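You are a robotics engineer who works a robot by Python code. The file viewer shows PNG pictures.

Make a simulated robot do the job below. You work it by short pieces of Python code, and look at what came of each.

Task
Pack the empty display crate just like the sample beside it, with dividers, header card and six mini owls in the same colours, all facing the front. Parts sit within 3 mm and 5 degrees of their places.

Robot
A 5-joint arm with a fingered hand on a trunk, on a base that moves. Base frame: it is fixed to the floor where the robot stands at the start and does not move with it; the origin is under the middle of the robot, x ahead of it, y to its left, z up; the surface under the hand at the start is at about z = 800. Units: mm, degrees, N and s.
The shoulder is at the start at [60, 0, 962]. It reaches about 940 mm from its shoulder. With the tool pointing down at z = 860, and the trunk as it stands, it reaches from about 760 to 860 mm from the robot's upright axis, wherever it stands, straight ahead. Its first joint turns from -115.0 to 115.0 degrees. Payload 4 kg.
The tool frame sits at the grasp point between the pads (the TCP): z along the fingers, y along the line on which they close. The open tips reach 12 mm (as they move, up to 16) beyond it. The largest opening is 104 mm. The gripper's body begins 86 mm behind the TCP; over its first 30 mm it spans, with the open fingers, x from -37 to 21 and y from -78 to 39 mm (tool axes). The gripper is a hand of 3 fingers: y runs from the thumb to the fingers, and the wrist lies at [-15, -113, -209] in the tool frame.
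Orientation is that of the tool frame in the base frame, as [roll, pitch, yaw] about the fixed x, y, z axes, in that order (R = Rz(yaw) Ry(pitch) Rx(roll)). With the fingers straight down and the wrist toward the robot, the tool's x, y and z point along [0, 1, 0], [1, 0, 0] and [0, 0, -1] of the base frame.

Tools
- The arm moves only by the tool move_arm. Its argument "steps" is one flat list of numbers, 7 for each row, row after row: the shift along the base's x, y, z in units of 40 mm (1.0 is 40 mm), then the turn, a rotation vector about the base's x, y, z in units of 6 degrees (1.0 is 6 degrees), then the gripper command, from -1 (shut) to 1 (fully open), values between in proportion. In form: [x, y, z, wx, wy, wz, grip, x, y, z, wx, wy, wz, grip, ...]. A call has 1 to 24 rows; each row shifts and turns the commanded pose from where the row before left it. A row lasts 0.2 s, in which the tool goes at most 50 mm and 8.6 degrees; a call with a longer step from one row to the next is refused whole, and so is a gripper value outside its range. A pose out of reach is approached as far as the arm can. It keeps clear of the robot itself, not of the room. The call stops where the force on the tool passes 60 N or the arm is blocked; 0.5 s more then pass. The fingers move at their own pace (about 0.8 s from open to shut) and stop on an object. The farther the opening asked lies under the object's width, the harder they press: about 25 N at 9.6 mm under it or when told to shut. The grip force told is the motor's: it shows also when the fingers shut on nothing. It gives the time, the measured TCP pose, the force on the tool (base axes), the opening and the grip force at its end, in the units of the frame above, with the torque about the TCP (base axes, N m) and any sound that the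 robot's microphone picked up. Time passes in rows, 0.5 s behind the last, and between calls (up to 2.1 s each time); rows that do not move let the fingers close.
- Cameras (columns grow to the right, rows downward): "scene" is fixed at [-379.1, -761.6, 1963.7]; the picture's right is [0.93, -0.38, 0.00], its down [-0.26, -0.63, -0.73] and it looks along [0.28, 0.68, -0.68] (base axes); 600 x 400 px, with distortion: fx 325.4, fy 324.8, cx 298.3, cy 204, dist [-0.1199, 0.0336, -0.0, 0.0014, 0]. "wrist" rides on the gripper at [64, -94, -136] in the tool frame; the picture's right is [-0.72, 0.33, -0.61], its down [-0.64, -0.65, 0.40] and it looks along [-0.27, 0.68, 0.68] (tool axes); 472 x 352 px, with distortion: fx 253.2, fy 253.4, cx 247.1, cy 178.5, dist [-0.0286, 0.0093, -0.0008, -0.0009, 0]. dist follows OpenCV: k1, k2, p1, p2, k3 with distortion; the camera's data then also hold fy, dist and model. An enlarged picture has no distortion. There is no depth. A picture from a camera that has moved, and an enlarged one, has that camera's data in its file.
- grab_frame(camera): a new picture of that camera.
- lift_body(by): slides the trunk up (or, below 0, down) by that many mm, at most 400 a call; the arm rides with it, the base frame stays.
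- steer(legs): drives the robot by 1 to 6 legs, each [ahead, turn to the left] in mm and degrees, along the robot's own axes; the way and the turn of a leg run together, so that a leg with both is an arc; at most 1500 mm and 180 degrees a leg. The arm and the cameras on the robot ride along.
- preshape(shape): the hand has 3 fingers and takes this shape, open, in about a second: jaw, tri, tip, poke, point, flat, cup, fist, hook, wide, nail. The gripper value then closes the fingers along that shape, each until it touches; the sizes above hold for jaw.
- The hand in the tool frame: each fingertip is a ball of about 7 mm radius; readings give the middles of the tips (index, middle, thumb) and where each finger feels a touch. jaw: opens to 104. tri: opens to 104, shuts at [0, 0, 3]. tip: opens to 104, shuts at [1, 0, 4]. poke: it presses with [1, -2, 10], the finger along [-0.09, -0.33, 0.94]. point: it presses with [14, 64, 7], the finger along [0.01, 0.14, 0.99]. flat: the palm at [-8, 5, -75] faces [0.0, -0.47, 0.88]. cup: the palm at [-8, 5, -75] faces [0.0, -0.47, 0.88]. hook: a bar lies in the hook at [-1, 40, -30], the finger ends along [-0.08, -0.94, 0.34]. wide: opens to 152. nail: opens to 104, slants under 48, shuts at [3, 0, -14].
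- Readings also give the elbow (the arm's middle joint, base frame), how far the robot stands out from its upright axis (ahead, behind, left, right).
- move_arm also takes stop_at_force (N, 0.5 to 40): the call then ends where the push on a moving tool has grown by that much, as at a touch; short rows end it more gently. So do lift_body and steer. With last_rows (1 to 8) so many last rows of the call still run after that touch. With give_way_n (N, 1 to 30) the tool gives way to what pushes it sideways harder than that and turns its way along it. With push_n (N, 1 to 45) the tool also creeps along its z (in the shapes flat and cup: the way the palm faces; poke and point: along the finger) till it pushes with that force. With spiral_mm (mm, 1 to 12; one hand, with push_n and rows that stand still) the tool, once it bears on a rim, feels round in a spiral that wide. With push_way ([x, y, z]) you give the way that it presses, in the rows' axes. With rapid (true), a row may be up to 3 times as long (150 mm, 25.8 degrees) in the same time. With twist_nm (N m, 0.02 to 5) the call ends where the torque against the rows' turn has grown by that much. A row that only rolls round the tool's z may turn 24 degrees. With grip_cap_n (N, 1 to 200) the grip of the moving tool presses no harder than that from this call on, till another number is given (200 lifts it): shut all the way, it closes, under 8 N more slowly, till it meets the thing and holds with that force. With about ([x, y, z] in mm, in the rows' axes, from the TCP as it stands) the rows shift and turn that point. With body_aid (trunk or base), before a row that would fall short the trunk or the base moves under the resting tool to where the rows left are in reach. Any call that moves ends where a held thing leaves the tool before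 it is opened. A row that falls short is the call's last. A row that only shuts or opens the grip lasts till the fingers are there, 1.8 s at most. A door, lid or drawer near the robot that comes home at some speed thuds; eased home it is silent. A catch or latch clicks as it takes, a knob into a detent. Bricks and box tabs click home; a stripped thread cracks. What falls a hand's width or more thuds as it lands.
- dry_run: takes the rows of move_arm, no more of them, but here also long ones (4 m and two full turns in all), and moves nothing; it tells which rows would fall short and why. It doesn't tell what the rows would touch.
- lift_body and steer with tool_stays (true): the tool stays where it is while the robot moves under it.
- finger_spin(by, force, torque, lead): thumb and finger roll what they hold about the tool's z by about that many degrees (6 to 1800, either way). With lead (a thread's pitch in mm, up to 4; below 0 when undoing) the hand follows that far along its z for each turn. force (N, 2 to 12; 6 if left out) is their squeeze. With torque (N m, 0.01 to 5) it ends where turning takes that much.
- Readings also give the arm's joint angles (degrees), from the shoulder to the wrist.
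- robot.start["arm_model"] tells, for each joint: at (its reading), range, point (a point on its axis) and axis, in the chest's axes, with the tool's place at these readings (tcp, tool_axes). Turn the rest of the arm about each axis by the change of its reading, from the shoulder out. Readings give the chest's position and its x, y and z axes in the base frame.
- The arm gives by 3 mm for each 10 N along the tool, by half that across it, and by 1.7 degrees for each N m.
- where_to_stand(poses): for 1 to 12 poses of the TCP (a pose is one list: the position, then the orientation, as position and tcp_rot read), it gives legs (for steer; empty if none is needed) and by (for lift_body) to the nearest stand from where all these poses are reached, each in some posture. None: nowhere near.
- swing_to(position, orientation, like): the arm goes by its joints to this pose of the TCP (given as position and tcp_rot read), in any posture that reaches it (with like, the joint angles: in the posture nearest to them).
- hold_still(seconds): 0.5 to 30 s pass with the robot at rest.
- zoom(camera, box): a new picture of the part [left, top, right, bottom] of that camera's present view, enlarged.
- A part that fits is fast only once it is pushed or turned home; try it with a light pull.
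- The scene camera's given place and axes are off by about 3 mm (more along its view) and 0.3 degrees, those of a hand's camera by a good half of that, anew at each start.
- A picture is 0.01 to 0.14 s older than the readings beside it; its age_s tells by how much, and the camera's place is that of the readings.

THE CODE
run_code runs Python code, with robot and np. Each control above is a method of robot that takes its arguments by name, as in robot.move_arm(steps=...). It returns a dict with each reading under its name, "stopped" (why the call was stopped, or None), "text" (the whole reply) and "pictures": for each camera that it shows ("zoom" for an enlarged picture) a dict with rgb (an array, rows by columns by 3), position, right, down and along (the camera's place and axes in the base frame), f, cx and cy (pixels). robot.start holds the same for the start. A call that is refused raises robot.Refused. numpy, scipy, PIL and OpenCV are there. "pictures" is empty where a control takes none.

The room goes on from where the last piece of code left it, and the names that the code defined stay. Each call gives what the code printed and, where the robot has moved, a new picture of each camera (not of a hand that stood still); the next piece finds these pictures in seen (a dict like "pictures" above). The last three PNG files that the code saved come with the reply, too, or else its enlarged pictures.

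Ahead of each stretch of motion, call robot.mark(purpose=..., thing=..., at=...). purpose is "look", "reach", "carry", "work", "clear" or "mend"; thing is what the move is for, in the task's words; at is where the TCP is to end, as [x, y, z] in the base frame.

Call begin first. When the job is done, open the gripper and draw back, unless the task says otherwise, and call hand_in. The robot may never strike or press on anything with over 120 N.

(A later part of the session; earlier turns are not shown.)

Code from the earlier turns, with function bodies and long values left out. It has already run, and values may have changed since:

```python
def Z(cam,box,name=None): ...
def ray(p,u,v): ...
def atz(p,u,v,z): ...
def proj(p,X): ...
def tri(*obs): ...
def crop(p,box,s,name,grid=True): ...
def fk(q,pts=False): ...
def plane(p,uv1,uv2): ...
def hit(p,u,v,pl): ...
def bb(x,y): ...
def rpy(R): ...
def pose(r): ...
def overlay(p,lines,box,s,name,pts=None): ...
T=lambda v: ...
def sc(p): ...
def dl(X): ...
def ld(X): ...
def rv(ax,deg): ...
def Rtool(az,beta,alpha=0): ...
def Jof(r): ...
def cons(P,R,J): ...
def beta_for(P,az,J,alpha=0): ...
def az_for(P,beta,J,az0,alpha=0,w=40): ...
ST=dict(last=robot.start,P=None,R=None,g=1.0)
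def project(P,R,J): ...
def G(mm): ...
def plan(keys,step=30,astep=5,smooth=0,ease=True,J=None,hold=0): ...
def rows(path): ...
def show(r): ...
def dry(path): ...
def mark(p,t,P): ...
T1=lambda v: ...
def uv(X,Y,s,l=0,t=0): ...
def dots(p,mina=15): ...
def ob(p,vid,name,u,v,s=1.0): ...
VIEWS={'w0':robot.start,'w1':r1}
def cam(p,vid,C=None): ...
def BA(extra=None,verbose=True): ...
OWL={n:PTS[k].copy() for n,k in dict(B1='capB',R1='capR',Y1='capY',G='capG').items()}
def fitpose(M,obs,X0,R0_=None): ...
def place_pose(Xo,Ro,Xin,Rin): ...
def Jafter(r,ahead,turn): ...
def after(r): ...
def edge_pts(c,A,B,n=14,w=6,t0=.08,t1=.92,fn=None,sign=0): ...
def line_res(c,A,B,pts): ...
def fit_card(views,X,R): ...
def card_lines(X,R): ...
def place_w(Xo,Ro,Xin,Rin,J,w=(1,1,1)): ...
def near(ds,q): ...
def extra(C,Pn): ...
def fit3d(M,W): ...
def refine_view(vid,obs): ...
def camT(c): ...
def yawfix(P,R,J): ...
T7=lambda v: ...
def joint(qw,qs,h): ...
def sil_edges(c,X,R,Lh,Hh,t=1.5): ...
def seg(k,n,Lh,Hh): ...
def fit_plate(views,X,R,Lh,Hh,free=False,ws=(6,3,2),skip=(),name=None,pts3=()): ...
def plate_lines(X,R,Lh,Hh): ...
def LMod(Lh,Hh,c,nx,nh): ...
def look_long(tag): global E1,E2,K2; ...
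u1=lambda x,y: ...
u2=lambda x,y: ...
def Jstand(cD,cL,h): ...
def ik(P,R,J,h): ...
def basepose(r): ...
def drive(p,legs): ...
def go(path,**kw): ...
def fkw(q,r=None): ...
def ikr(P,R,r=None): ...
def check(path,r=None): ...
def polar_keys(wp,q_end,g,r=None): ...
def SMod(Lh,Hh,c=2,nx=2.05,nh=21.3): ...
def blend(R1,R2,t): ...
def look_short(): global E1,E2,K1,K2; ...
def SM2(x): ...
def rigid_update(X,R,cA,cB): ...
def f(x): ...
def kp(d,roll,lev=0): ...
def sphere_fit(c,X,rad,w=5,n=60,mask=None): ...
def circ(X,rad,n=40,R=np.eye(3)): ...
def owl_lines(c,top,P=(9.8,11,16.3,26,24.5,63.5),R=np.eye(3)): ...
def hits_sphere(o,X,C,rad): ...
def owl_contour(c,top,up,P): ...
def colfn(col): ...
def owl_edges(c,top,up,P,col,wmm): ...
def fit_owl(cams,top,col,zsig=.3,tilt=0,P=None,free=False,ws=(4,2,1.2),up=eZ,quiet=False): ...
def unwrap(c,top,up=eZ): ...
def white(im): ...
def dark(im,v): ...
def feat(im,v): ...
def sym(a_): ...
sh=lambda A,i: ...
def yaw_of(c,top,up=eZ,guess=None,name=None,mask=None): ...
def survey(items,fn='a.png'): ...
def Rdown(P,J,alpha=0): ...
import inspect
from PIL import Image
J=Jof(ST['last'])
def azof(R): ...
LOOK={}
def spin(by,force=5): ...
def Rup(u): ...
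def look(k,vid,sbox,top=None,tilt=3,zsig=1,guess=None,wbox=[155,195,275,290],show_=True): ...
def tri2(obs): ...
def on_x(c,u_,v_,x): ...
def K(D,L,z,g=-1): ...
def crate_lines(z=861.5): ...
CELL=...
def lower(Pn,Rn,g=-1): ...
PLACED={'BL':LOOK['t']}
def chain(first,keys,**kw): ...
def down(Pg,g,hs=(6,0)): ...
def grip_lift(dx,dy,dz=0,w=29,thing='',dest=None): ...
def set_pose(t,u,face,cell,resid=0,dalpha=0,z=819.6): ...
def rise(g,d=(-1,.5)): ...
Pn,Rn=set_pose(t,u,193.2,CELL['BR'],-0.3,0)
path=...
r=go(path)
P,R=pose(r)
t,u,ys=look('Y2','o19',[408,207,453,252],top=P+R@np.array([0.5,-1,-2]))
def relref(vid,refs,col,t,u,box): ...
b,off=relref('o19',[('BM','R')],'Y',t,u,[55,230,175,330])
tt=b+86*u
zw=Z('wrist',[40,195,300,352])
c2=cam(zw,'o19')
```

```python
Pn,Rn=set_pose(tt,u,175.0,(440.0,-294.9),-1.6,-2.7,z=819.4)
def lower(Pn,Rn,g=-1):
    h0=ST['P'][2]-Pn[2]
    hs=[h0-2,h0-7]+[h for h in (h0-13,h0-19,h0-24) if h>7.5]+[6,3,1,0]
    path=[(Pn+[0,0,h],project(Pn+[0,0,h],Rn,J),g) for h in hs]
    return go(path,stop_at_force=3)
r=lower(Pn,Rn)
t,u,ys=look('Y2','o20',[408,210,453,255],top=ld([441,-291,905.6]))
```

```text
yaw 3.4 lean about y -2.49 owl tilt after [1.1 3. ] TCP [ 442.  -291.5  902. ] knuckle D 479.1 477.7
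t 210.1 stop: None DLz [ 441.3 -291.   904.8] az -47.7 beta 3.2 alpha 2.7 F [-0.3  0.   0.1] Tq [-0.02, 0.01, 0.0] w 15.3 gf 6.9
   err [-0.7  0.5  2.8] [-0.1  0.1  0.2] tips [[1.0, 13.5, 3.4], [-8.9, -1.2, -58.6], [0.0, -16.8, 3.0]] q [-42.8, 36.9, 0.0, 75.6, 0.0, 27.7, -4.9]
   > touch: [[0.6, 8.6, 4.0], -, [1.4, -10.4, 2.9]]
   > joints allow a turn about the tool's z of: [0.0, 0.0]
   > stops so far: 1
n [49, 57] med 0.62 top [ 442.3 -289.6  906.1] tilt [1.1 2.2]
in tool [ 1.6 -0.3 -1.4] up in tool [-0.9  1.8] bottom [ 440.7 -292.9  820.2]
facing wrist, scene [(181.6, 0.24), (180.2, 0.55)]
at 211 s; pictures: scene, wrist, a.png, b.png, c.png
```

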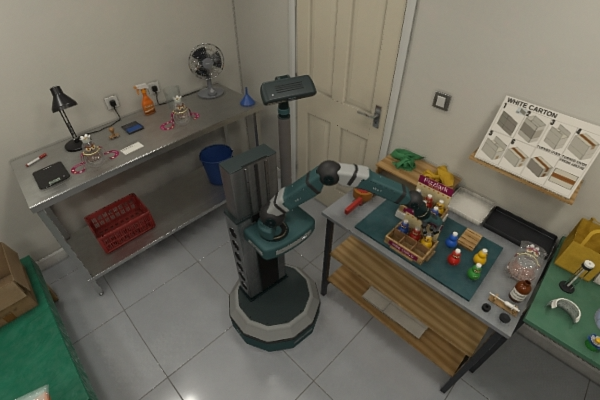

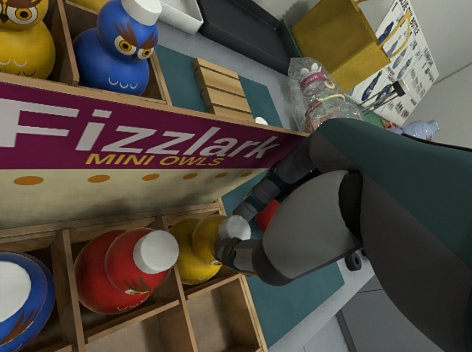

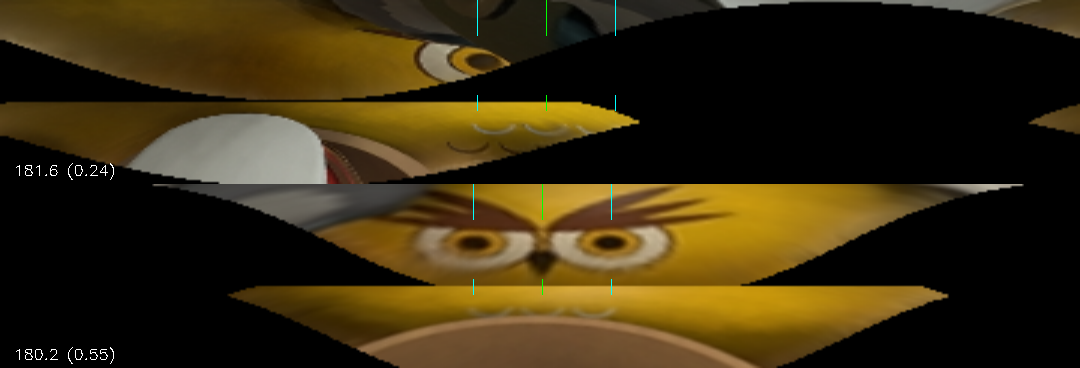

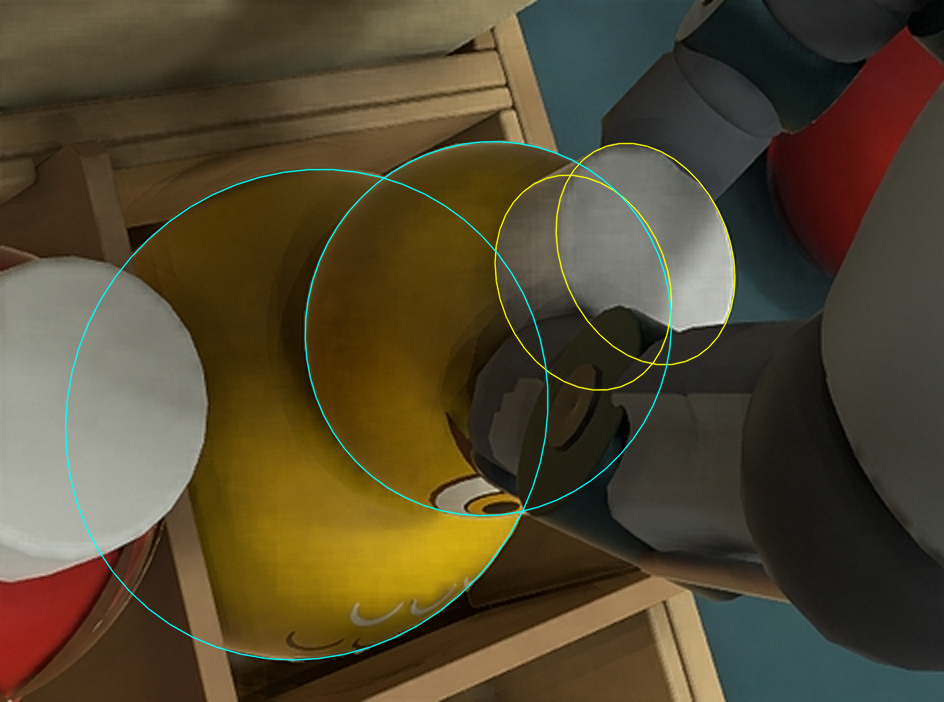

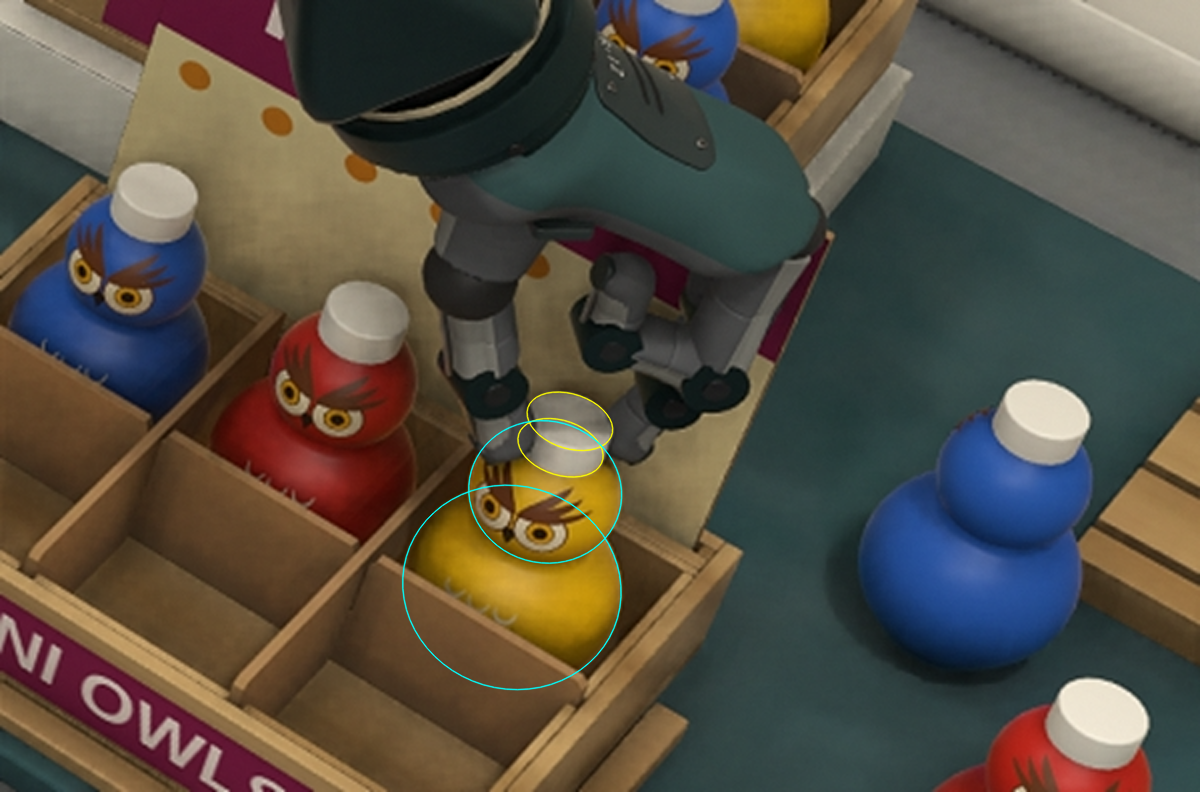

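```python
P1=ST['P']+ld([-.5,-1.3,-.2]);P2=P1+[0,0,-1.2]
r=go([(P1,project(P1,Rn,J),-1),(P2,project(P2,Rn,J),-1)],stop_at_force=3)
ST['P'],ST['R']=P2,project(P2,Rn,J)
mark('clear','yellow mini owl',ld([432,-291,930]))
r=go([(ST['P'],ST['R'],G(32))])
t,u,ys=look('Y2','o21',[408,210,453,255],top=ld([440.5,-294,905.6]))
PLACED['BR']=t
```

```text
t 211.4 stop: None DLz [ 442.  -292.8  904.1] az -47.8 beta 3.2 alpha 2.7 F [-0.6 -0.3  1. ] Tq [0.02, -0.01, 0.0] w 15.4 gf 5.9
   err [ 0.5 -0.   3.5] [-0.1  0.1  0.1] tips [[1.0, 13.5, 3.4], [-8.9, -1.2, -58.6], [-0.2, -15.4, 4.2]] q [-42.6, 37.3, 0.0, 75.1, 0.0, 27.8, -5.0]
   > touch: [[1.9, 8.8, 3.8], -, [1.5, -10.3, 2.5]]
   > joints allow a turn about the tool's z of: [0.0, 0.0]
   > stops so far: 1
t 212.7 stop: None DLz [ 441.8 -293.1  903.1] az -47.8 beta 3.2 alpha 2.7 F [-0.6  0.4 -0.9] Tq [-0.01, 0.01, -0.01] w 33.1 gf 0.0
   err [ 0.3 -0.4  2.5] [-0.1  0.1  0.1] tips [[-0.5, 23.3, 4.3], [-9.2, -4.9, -48.8], [0.5, -24.1, 2.9]] q [-42.7, 37.3, 0.0, 75.2, 0.0, 27.7, -5.0]
   > mean force: [0.0, -0.08, 0.49]
   > joints allow a turn about the tool's z of: [0.0, 0.0]
   > stops so far: 1
n [56, 64] med 1.37 top [ 440.2 -295.6  905. ] tilt [-0.2 -0.4]
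in tool [-3.   0.8 -1.7] up in tool [-3.6  2.9] bottom [ 440.4 -295.1  819. ]
facing wrist, scene [(67.8, 0.14), (181.6, 0.69)]
at 213 s; pictures: scene, wrist, a.png, b.png, c.png
```

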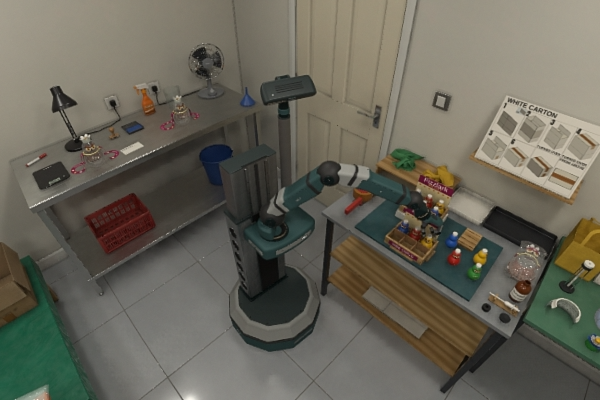

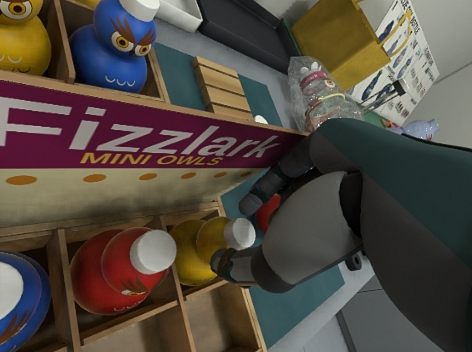

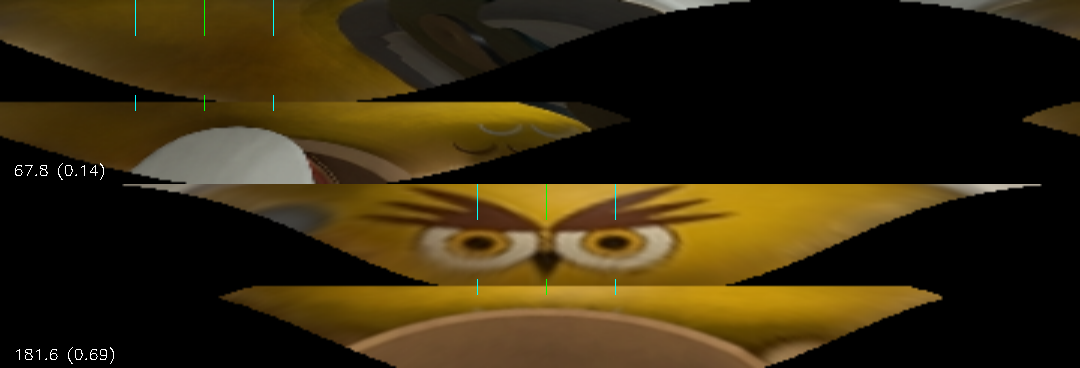

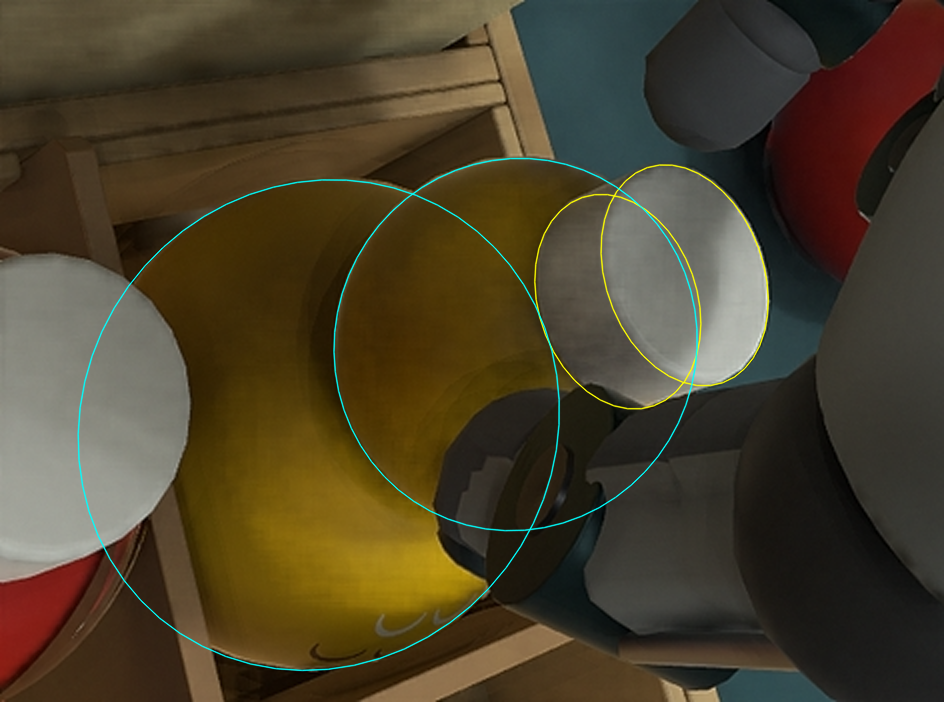

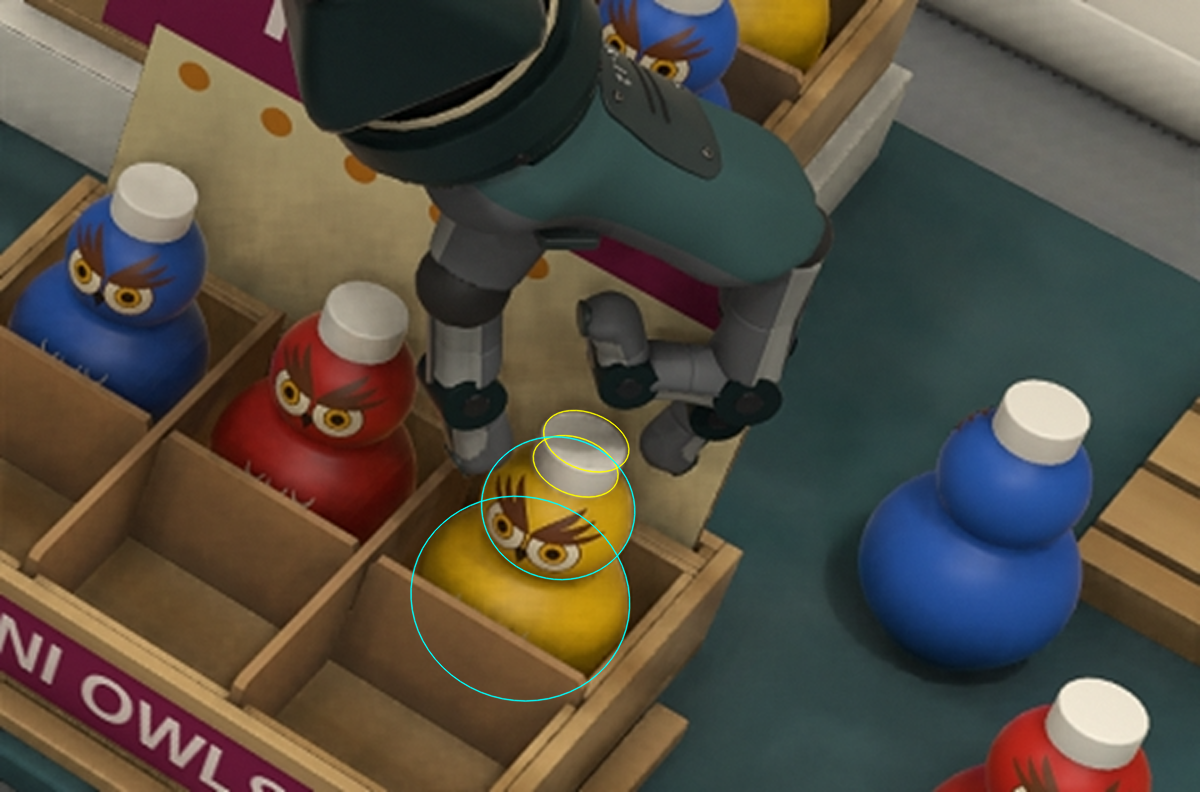

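```python
path=chain(rise(G(32),(-2,0)),[K(433,-296,942,G(36))],step=30,ease=False)
r=go(path)
if not r.get('short'):
    mark('reach','red mini owl',np.r_[OWL['R1'][:2],897])
    r=robot.steer(legs=[[130,0]]);after(r);J=Jof(r)
    sR=Z('scene',[432,232,492,287],'c.png');cR=cam(sR,'s')
    for k in ('R1','Y1','B1','G'):
        try:
            tt,_=fit_owl([cR],np.r_[OWL[k][:2],898.7],k[0],zsig=.05,ws=(6,4,2,1.2));print(k,yaw_of(cR,tt)[:2])
            OWL[k]=tt
        except Exception as e: print(k,e)
```

```text
t 213.9 stop: None DLz [ 432.1 -293.7  945.7] az -52.6 beta 0.1 alpha 0.1 F [-1.8  0.7  0.4] Tq [0.01, 0.02, 0.02] w 36.7 gf 0.1
   err [-0.9  2.3  3.7] [-0.1  0.   0.1] tips [[0.3, 25.4, 3.8], [-8.7, -3.9, -47.8], [0.6, -25.7, 2.5]] q [-41.7, 36.2, 0.0, 69.4, 0.0, 37.3, -0.1]
   > joints allow a turn about the tool's z of: [0.0, 0.0]
   > stops so far: 1
t 215.5 stop: None DLz [ 421.  -424.5  944.8] az -52.9 beta 0.0 alpha 0.1 F [ 0.1 -0.8  0.9] Tq [0.02, 0.03, -0.05] w 36.7 gf 0.1
   err [ -12.  -128.5    2.8] [-0.1 -0.1 -0.2] tips [[0.3, 25.4, 3.8], [-8.7, -3.9, -47.8], [0.6, -25.7, 2.5]] q [-41.7, 36.1, 0.0, 69.5, 0.0, 37.3, 0.0]
   > stops so far: 1
   base [-79.5, 164.6, -72.1] J [-10.8 121.2 962.1] chest [-74.7, 165.0, 962.1]
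n [89] med 0.35 top [ 455.3 -427.4  898.7] tilt [-0. -0.]
R1 (np.float64(198.23159103236577), np.float64(0.7249665045058111))
n [83] med 0.28 top [ 540.  -514.8  898.7] tilt [ 0. -0.]
Y1 (np.float64(223.33574609937364), np.float64(0.2813099823435089))
n [48] med 0.73 top [ 541.4 -372.6  898.7] tilt [ 0. -0.]
B1 (np.float64(253.2170070819703), np.float64(0.08500501570112108))
n [83] med 0.4 top [ 443.9 -528.   898.7] tilt [-0.  0.]
G (np.float64(210.3001740127187), np.float64(0.6665800338712623))
at 216 s; pictures: scene, wrist, c.png
```

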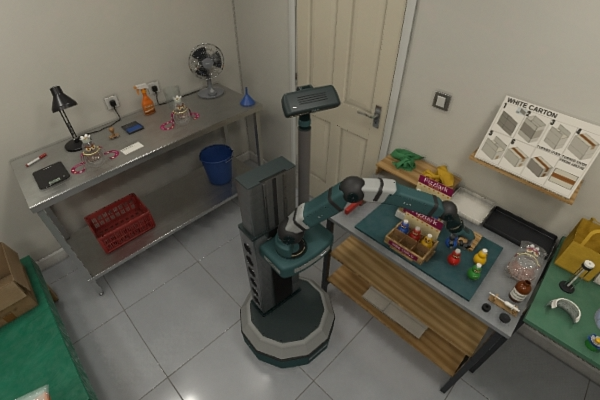

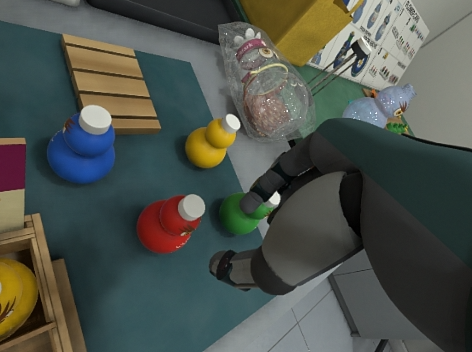

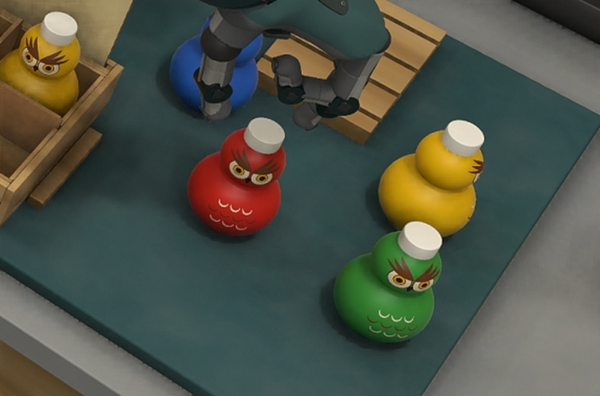

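```python
VIEWS['o22']=ST['last']
cc=[]
for k,v in VIEWS.items():
    if k.startswith('o') and 'wrist' in v.get('pictures',{}):
        P,R=pose(v);cc.append(R.T@(np.array(v['pictures']['wrist']['position'])-P))
cc=np.array(cc);print(len(cc),cc.mean(0).round(2),cc.std(0).round(2))
zr=Z('wrist',[125,175,235,265]);cr=cam(zr,'o22')
zy=Z('wrist',[165,100,265,180]);cy_=cam(zy,'o22')
zb=Z('wrist',[30,95,140,195]);cb=cam(zb,'o22')
P,R=pose(ST['last']);print('zoom cam in tool',R.T@(np.array(zr['position'])-P))
tr,_=fit_owl([cr],OWL['R1'],'R',zsig=30);print(yaw_of(cr,tr)[:2])
ty,_=fit_owl([cy_],OWL['Y1'],'Y',zsig=30)
tb,_=fit_owl([cb],OWL['B1'],'B',zsig=30);print(yaw_of(cb,tb)[:2])
sY=Z('scene',[465,240,495,272]);cY=cam(sY,'s');tt,_=fit_owl([cY],OWL['Y1'],'Y',zsig=.05);y,s_,p=yaw_of(cY,tt,guess=292);print(y,s_)
Image.fromarray(np.vstack([p,yaw_of(cb,tb)[2]])).save('a.png')
```

```text
code137:6: RuntimeWarning: Mean of empty slice.
  cc=np.array(cc);print(len(cc),cc.mean(0).round(2),cc.std(0).round(2))
numpy/_core/_methods.py:144: RuntimeWarning: invalid value encountered in scalar divide
  ret = ret.dtype.type(ret / rcount)
numpy/_core/_methods.py:222: RuntimeWarning: Degrees of freedom <= 0 for slice
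  ret = _var(a, axis=axis, dtype=dtype, out=out, ddof=ddof,
numpy/_core/_methods.py:180: RuntimeWarning: invalid value encountered in divide
  arrmean = um.true_divide(arrmean, div, out=arrmean,
numpy/_core/_methods.py:214: RuntimeWarning: invalid value encountered in scalar divide
  ret = ret.dtype.type(ret / rcount)
0 nan nan
zoom cam in tool [  63.   -94.3 -137.4]
n [85] med 0.39 top [ 454.4 -428.6  899.6] tilt [0. 0.]
(np.float64(199.03871186028078), np.float64(0.3812359962193509))
n [89] med 0.58 top [ 539. -516.  900.] tilt [ 0. -0.]
n [81] med 0.59 top [ 540.1 -374.2  899.5] tilt [0. 0.]
(np.float64(44.31042031211039), np.float64(0.2809607434290173))
n [84] med 0.49 top [ 540.  -514.9  898.7] tilt [0. 0.]
292.28166020214405 0.2566571739064066
at 216 s; pictures: a.png
```

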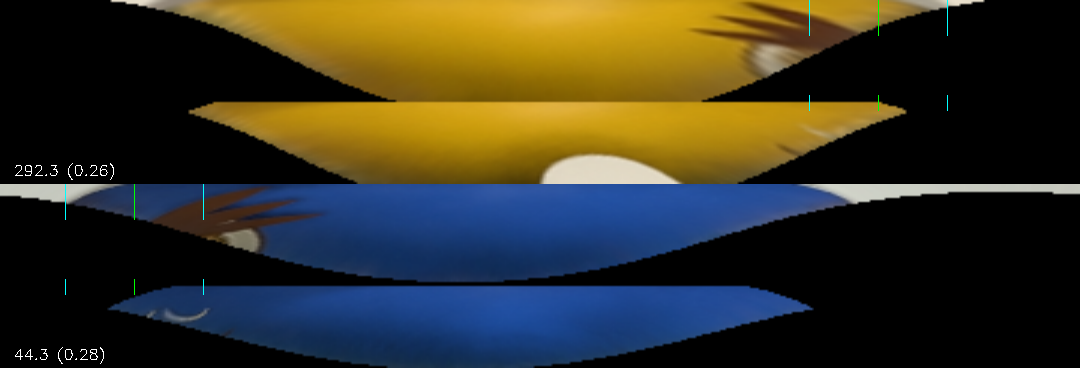

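```python
def tcp_cam(z):
    R=pose(ST['last'])[1];return np.array(z['position'])-R@np.array([64,-94,-136.])
Pc=tcp_cam(zr);print(dl(Pc))
ST['R']=project(ST['P'],ST['R'],J)
Pg=ST['P']+(tr-Pc)-[0,0,2.0];print(dl(Pg));D_,L_=dl(Pg)[:2]
path=plan([K(D_-4,L_,Pg[2]+30,G(38)),K(D_,L_,Pg[2]+15,G(38))],step=22,smooth=.4,ease=False)+down(Pg,G(38))
for P,R,g in path: print(dl(P).round(1),round(azof(R),1))
mark('reach','red mini owl',Pg)
r=go(path)
src=inspect.getsource(look).replace("P,R=pose(r);print","P,R=tcp_cam(zb),pose(r)[1];print").replace("LOOK.update(","LOOK.update(tin=R.T@(t-P),");exec(src)
t,u,ys=look('R1','o23',[432,232,477,272],tilt=.1)
print('az',azof(ST['R']),azof(Rdown(ld([*CELL['FL'],901]),J)))
```

```text
[ 420.  -424.9  946.2]
[ 455.4 -428.2  896.3]
[ 435.5 -426.3  935.9] -52.1
[ 449.  -427.9  926.3] -51.2
[ 455.4 -428.2  911.3] -50.9
[ 455.4 -428.2  902.3] -50.9
[ 455.4 -428.2  896.3] -50.9
t 216.9 stop: None DLz [ 455.9 -427.5  895.6] az -51.1 beta -0.2 alpha 0.1 F [-0.2 -1.   0.2] Tq [0.04, 0.01, 0.0] w 38.1 gf 0.1
   err [ 0.5  0.7 -0.7] [ 0.  -0.2 -0.2] tips [[0.0, 25.9, 4.6], [-8.7, -3.9, -47.8], [0.6, -25.7, 2.5]] q [-43.8, 43.1, 0.0, 65.6, 0.0, 34.3, 0.2]
   > joints allow a turn about the tool's z of: [0.0, 0.0]
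   > stops so far: 1
n [77, 85] med 1.53 top [ 455.1 -427.7  899.6] tilt [-0. -0.]
in tool [-0.1 -1.6 -3.2] up in tool [0.2 0.1] bottom [ 455.1 -427.6  813.6]
facing wrist, scene [(176.8, 0.27), (198.4, 0.73)]
az -50.888892312443225 -38.72330597465798
at 217 s; pictures: scene, wrist, a.png, b.png, c.png
```

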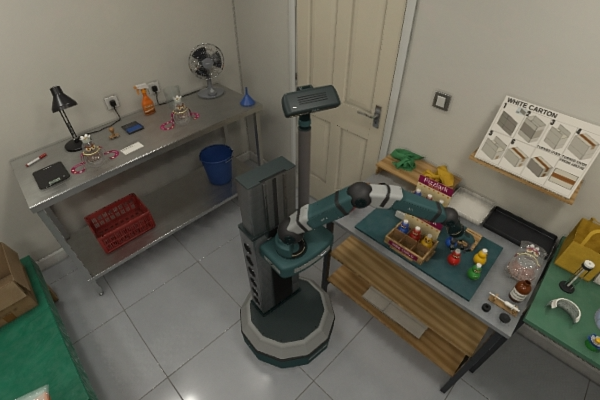

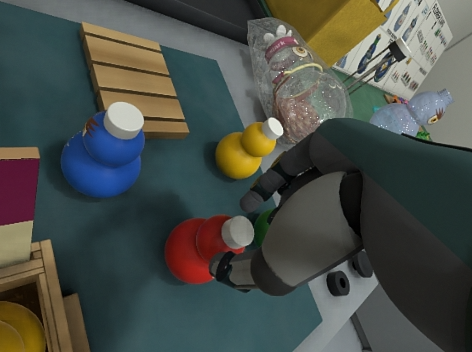

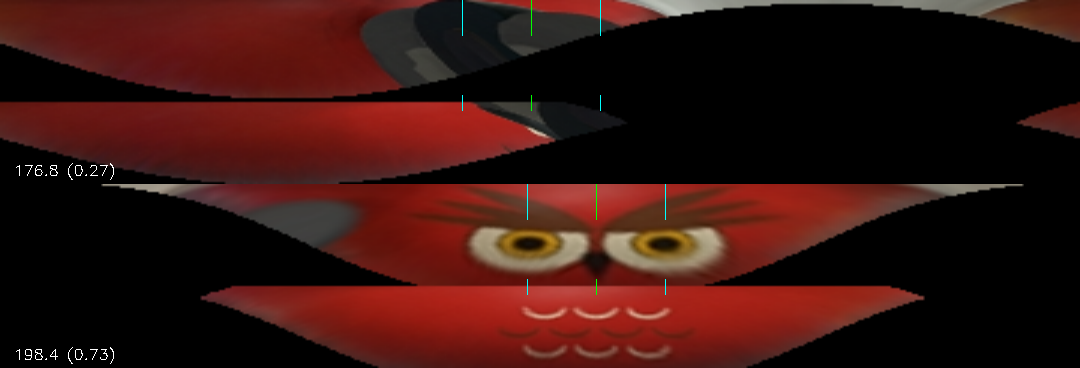

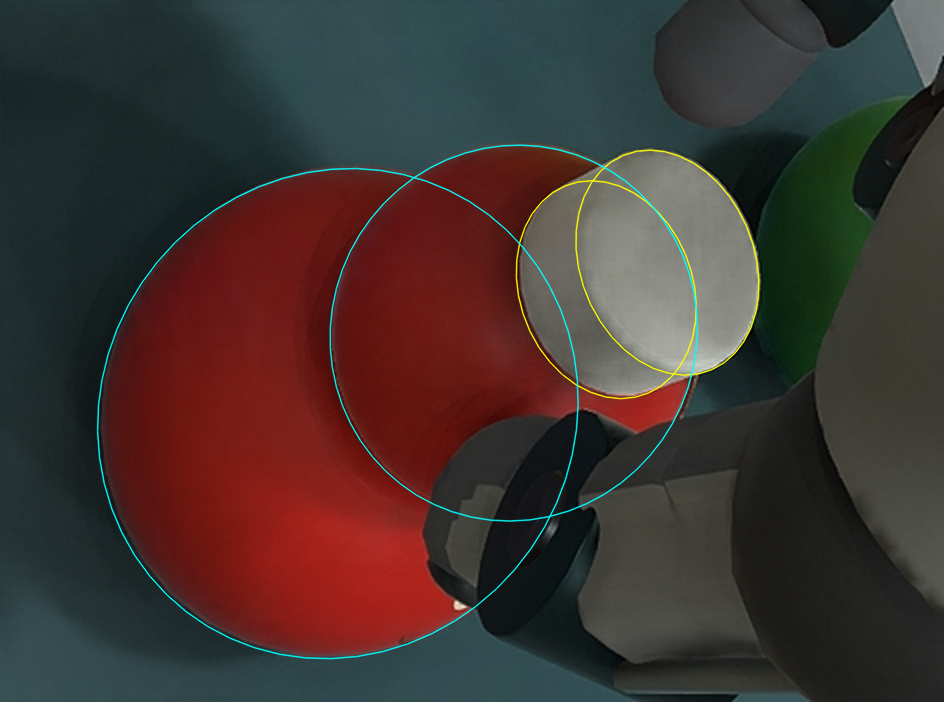

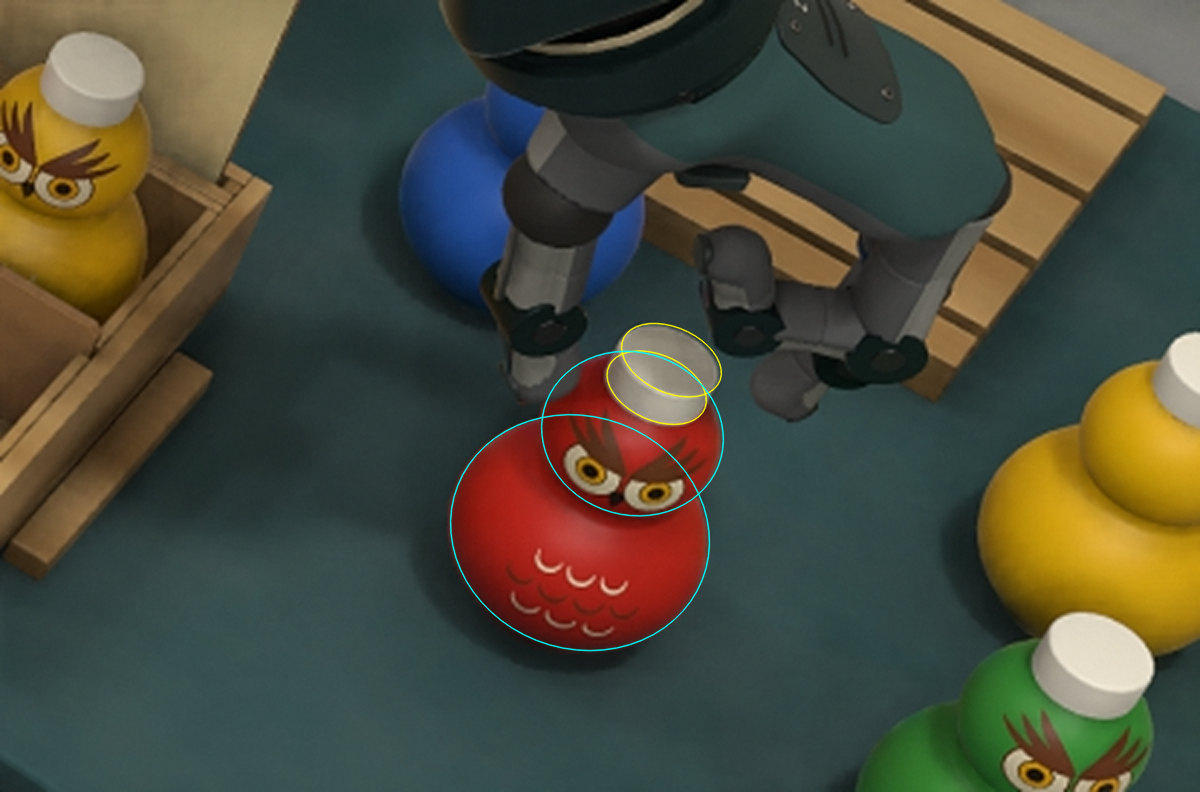

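```python
OWL['R1']=t
mark('work','red mini owl',Pg)
r=spin(19)
t,u,ys=look('R1','o24',[432,232,477,272],tilt=1)
```

```text
spin 19 rolled 19.0 strokes 1 stopped None tips [[5.8, 18.9, 3.3], [-9.0, -3.0, -50.3], [-6.3, -18.4, 3.4]] w 25.1 t 222.6
n [75, 77] med 1.57 top [ 455.2 -429.   899.5] tilt [ 0.  -0.1]
in tool [-0.5 -0.5 -3. ] up in tool [0.1 0.2] bottom [ 455.2 -428.8  813.5]
facing wrist, scene [(173.5, 0.28), (173.0, 0.47)]
at 223 s; pictures: scene, wrist, a.png, b.png, c.png
```

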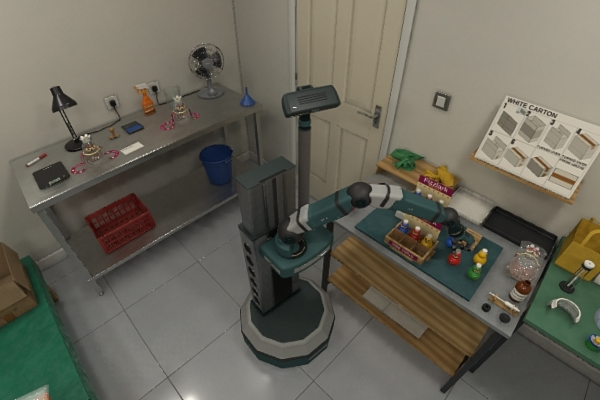

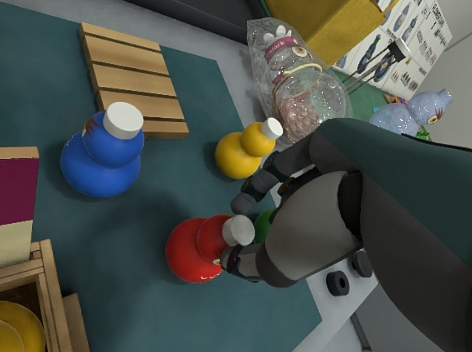

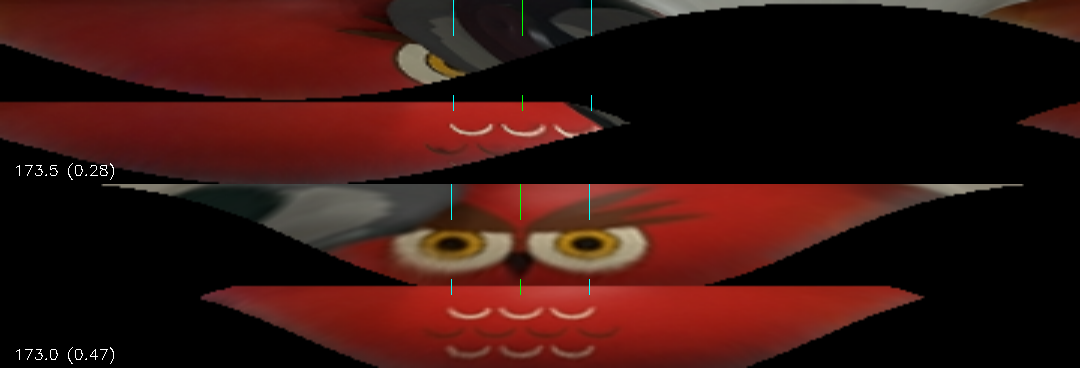

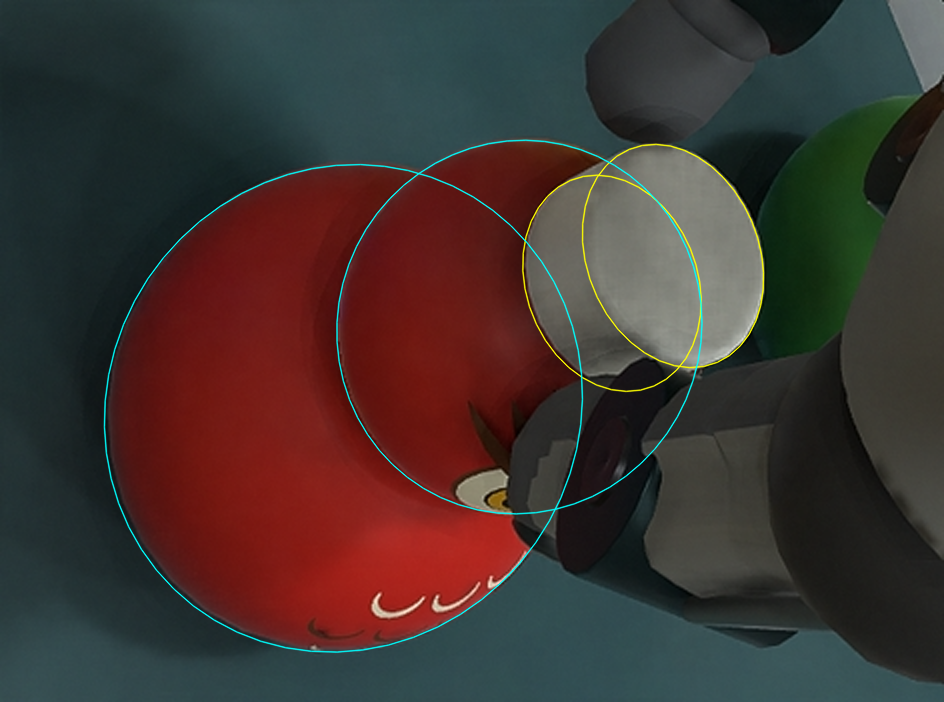

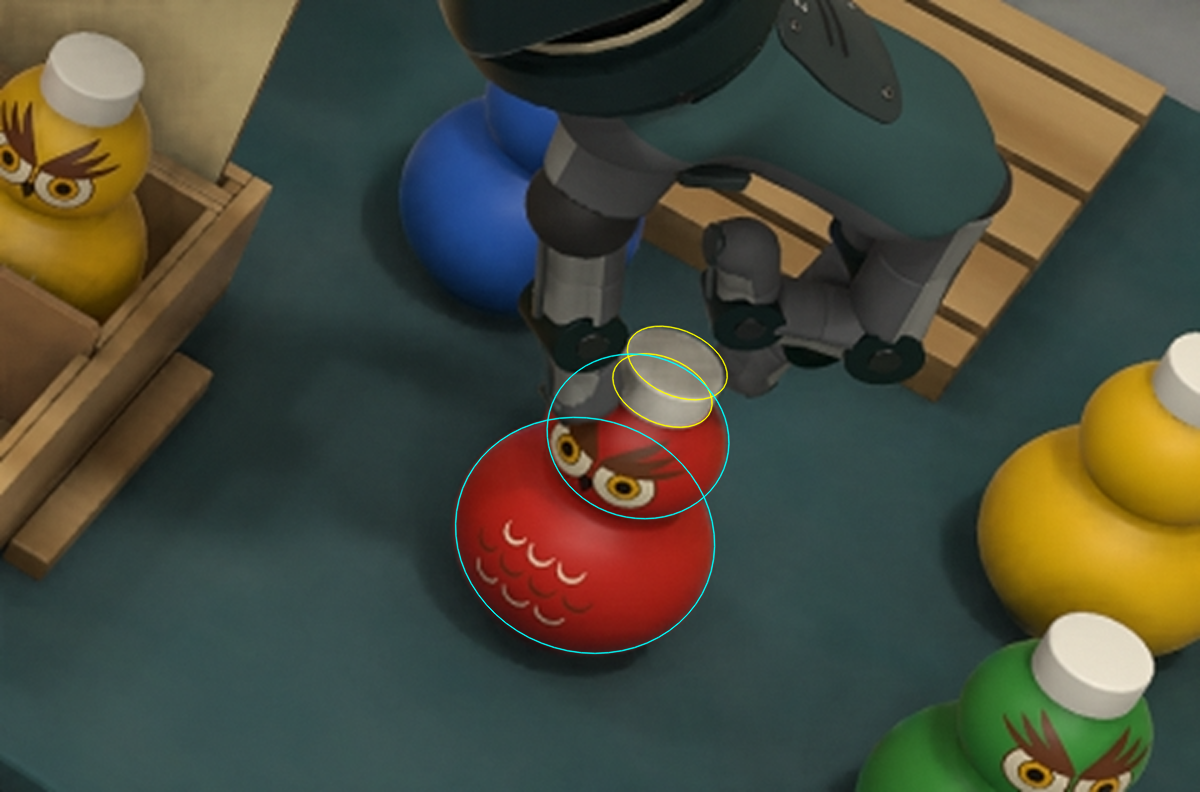

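```python
OWL['R1']=t
CELL['FL']=(378.8,-171.9);CELL['FM']=(378.8,-233.1);CELL['FR']=(378.8,-294.5)
r=grip_lift(-1.0,0.3,-0.3,32,'red mini owl',ld([*CELL['FL'],902]))
P,R=pose(r)
t,u,ys=look('R1','o25',[432,229,477,269],top=P+R@np.array([0,0,-2.3]))
```

```text
t 224.8 stop: None DLz [ 455.3 -430.1  896.7] az -51.1 beta -0.2 alpha 0.1 F [-0.6  0.   0.2] Tq [-0.04, 0.03, 0.01] w 15.7 gf 6.1
   err [ 0.5 -0.9  0.1] [ 0.  -0.2 -0.1] tips [[-0.3, 15.8, 3.9], [-7.6, -4.0, -54.9], [-0.3, -15.6, 2.2]] q [-43.7, 43.1, 0.0, 65.4, 0.0, 34.5, 0.1]
   > mean force: [-0.17, 0.04, 0.16]
   > touch: [[-0.2, 10.8, 4.1], -, [-0.2, -8.5, 2.7]]
   > joints allow a turn about the tool's z of: [0.0, 0.0]
   > stops so far: 1
t 225.8 stop: None DLz [ 455.9 -429.6  920. ] az -51.1 beta -0.2 alpha 0.1 F [-0.4 -0.2  0.1] Tq [-0.02, -0.02, 0.0] w 15.7 gf 5.9
   err [ 1.1 -0.5 -0.6] [ 0.  -0.2 -0.1] tips [[-0.3, 15.8, 3.9], [-8.5, -2.9, -59.3], [-0.3, -15.6, 2.2]] q [-43.8, 42.2, 0.0, 63.2, 0.0, 37.6, 0.2]
   > touch: [[0.4, 10.9, 4.5], -, [-0.3, -8.5, 3.6]]
   > joints allow a turn about the tool's z of: [0.0, 0.0]
   > stops so far: 1
n [68, 80] med 1.48 top [ 456.5 -429.8  922.6] tilt [ 0.2 -0.6]
in tool [-0.   0.7 -2.1] up in tool [0.  0.7] bottom [ 456.2 -428.9  836.6]
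facing wrist, scene [(174.6, 0.31), (173.3, 0.6)]
at 226 s; pictures: scene, wrist, a.png, b.png, c.png
```

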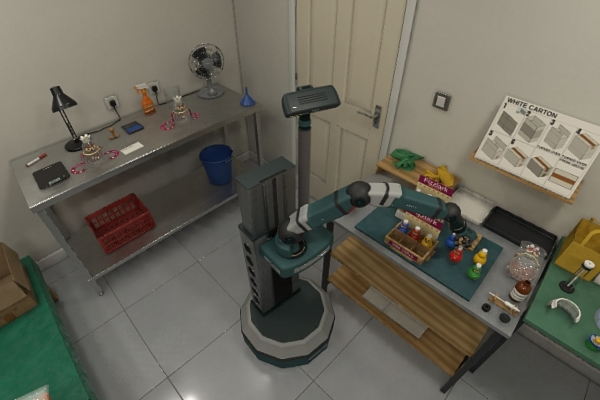

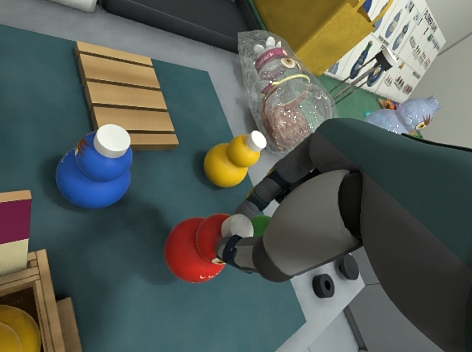

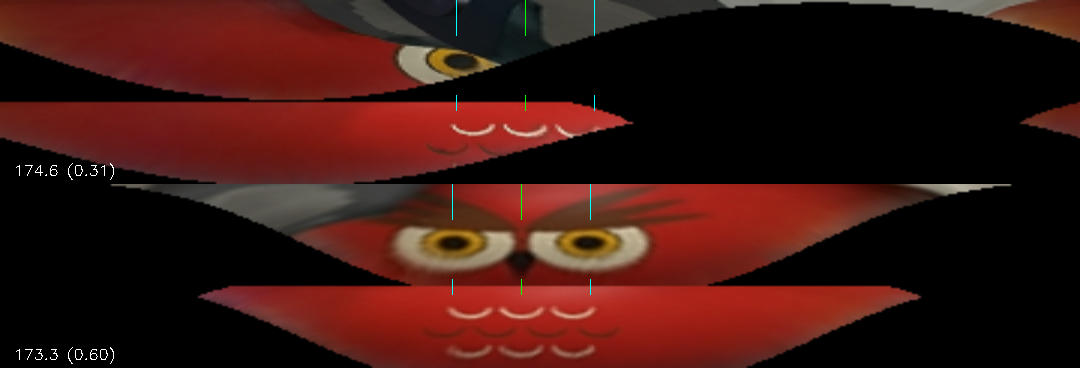

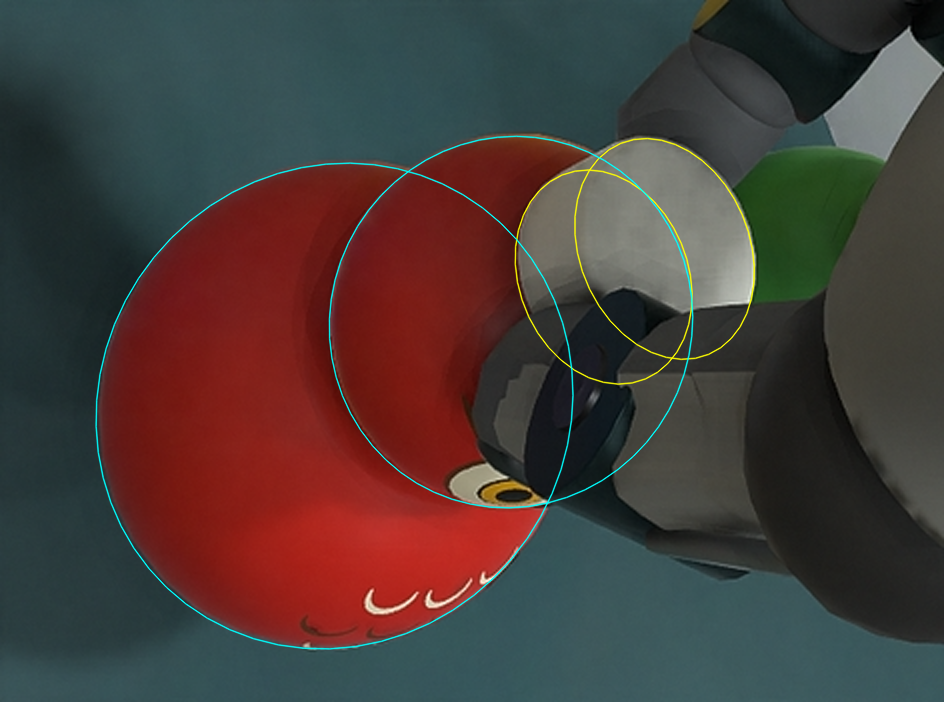

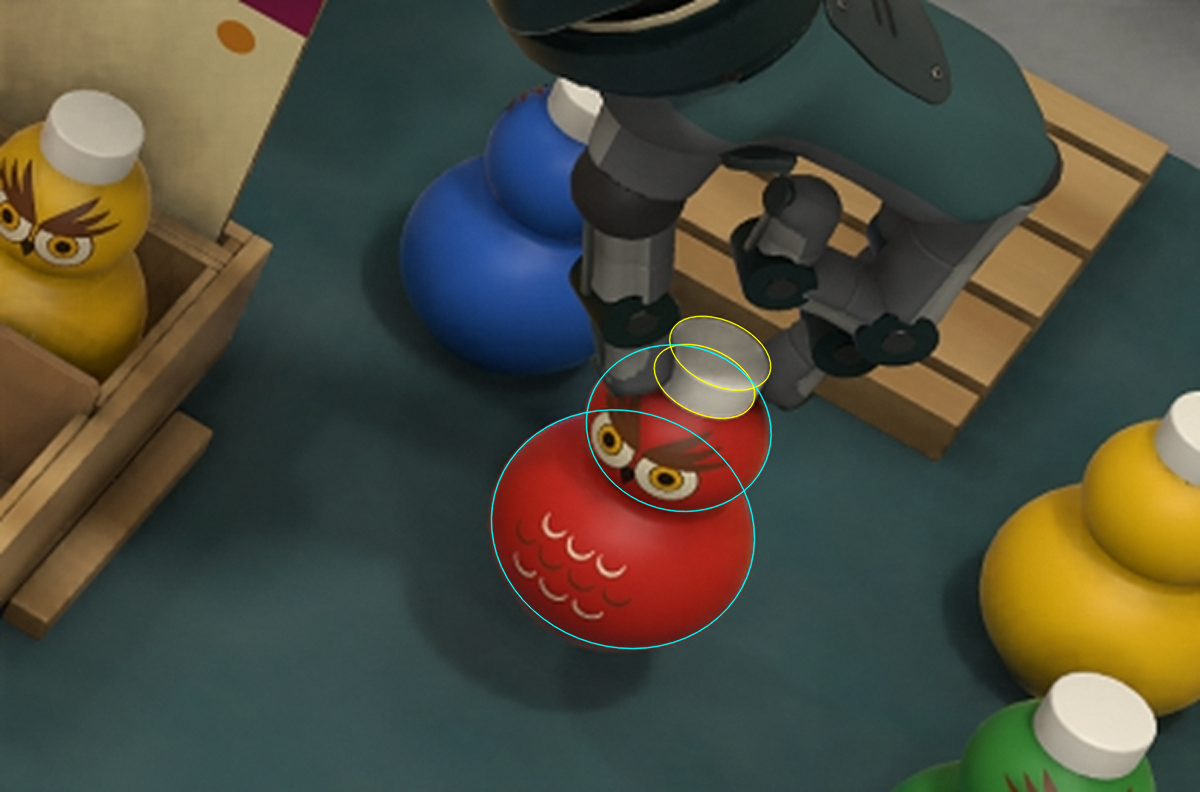

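```python
Pn,Rn=set_pose(t,u,173.8,CELL['FL'],1.8,-.5)
path=plan([K(436,-406,952),K(385,-345,961),K(374,-262,961),(Pn+ld([-1,-9,56]),Rn,-1),(Pn+[0,0,36],Rn,-1)],step=34,smooth=.6)
for P,R,g in path: print(dl(P).round(1),round(azof(R),1))
r=go(path)
P,R=pose(r)
t,u,ys=look('R1','o26',[382,207,427,252],top=P+R@np.array([0,0,-2]))
for k,c_ in (('BL','B'),('BM','R')):
    tt,_=fit_owl([LOOK['cs']],np.r_[PLACED[k][:2],905.6],c_,zsig=.05)
```

```text
yaw 8.0 lean about y 2.58 owl tilt after [-1.8 -2.1] TCP [ 374.4 -174.6  903.4] knuckle D 409.7 409.3
[ 448.1 -420.9  931.7] -51.0
[ 433.3 -402.8  949.5] -51.0
[ 414.6 -380.4  955.8] -51.0
[ 395.4 -356.8  959.2] -51.1
[ 383.4 -329.9  960.9] -50.3
[ 379.  -299.6  961. ] -48.6
[ 375.3 -269.1  960.9] -46.9
[ 373.8 -238.5  960.5] -45.6
[ 373.6 -207.7  959.9] -44.3
[ 373.7 -181.9  951.9] -43.2
[ 374.4 -174.6  939.4] -43.0
t 228.6 stop: None DLz [ 375.2 -175.4  940.7] az -43.2 beta -2.6 alpha 0.7 F [0.4 0.7 0.6] Tq [-0.01, 0.03, -0.02] w 15.6 gf 6.3
   err [ 0.8 -0.8  1.3] [-0.1 -0.2 -0.2] tips [[-0.3, 15.8, 3.9], [-8.5, -2.9, -59.3], [-0.3, -15.6, 2.2]] q [-54.9, 1.5, 0.0, 119.7, 0.0, 21.1, 4.2]
   > touch: [[-0.1, 10.7, 4.4], -, [0.2, -9.2, 3.2]]
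   > joints allow a turn about the tool's z of: [0.0, 0.0]
   > stops so far: 1
n [61, 66] med 1.98 top [ 374.8 -177.   944.7] tilt [-1.2 -2.2]
in tool [ 0.3  0.4 -3.2] up in tool [0.2 1.3] bottom [ 376.5 -173.8  858.8]
facing wrist, scene [(183.0, 0.25), (180.6, 0.59)]
n [23] med 1.24 top [ 440.7 -170.9  905.6] tilt [-0.  0.]
n [65] med 0.58 top [ 441.4 -233.1  905.6] tilt [-0.  0.]
at 229 s; pictures: scene, wrist, a.png, b.png, c.png
```

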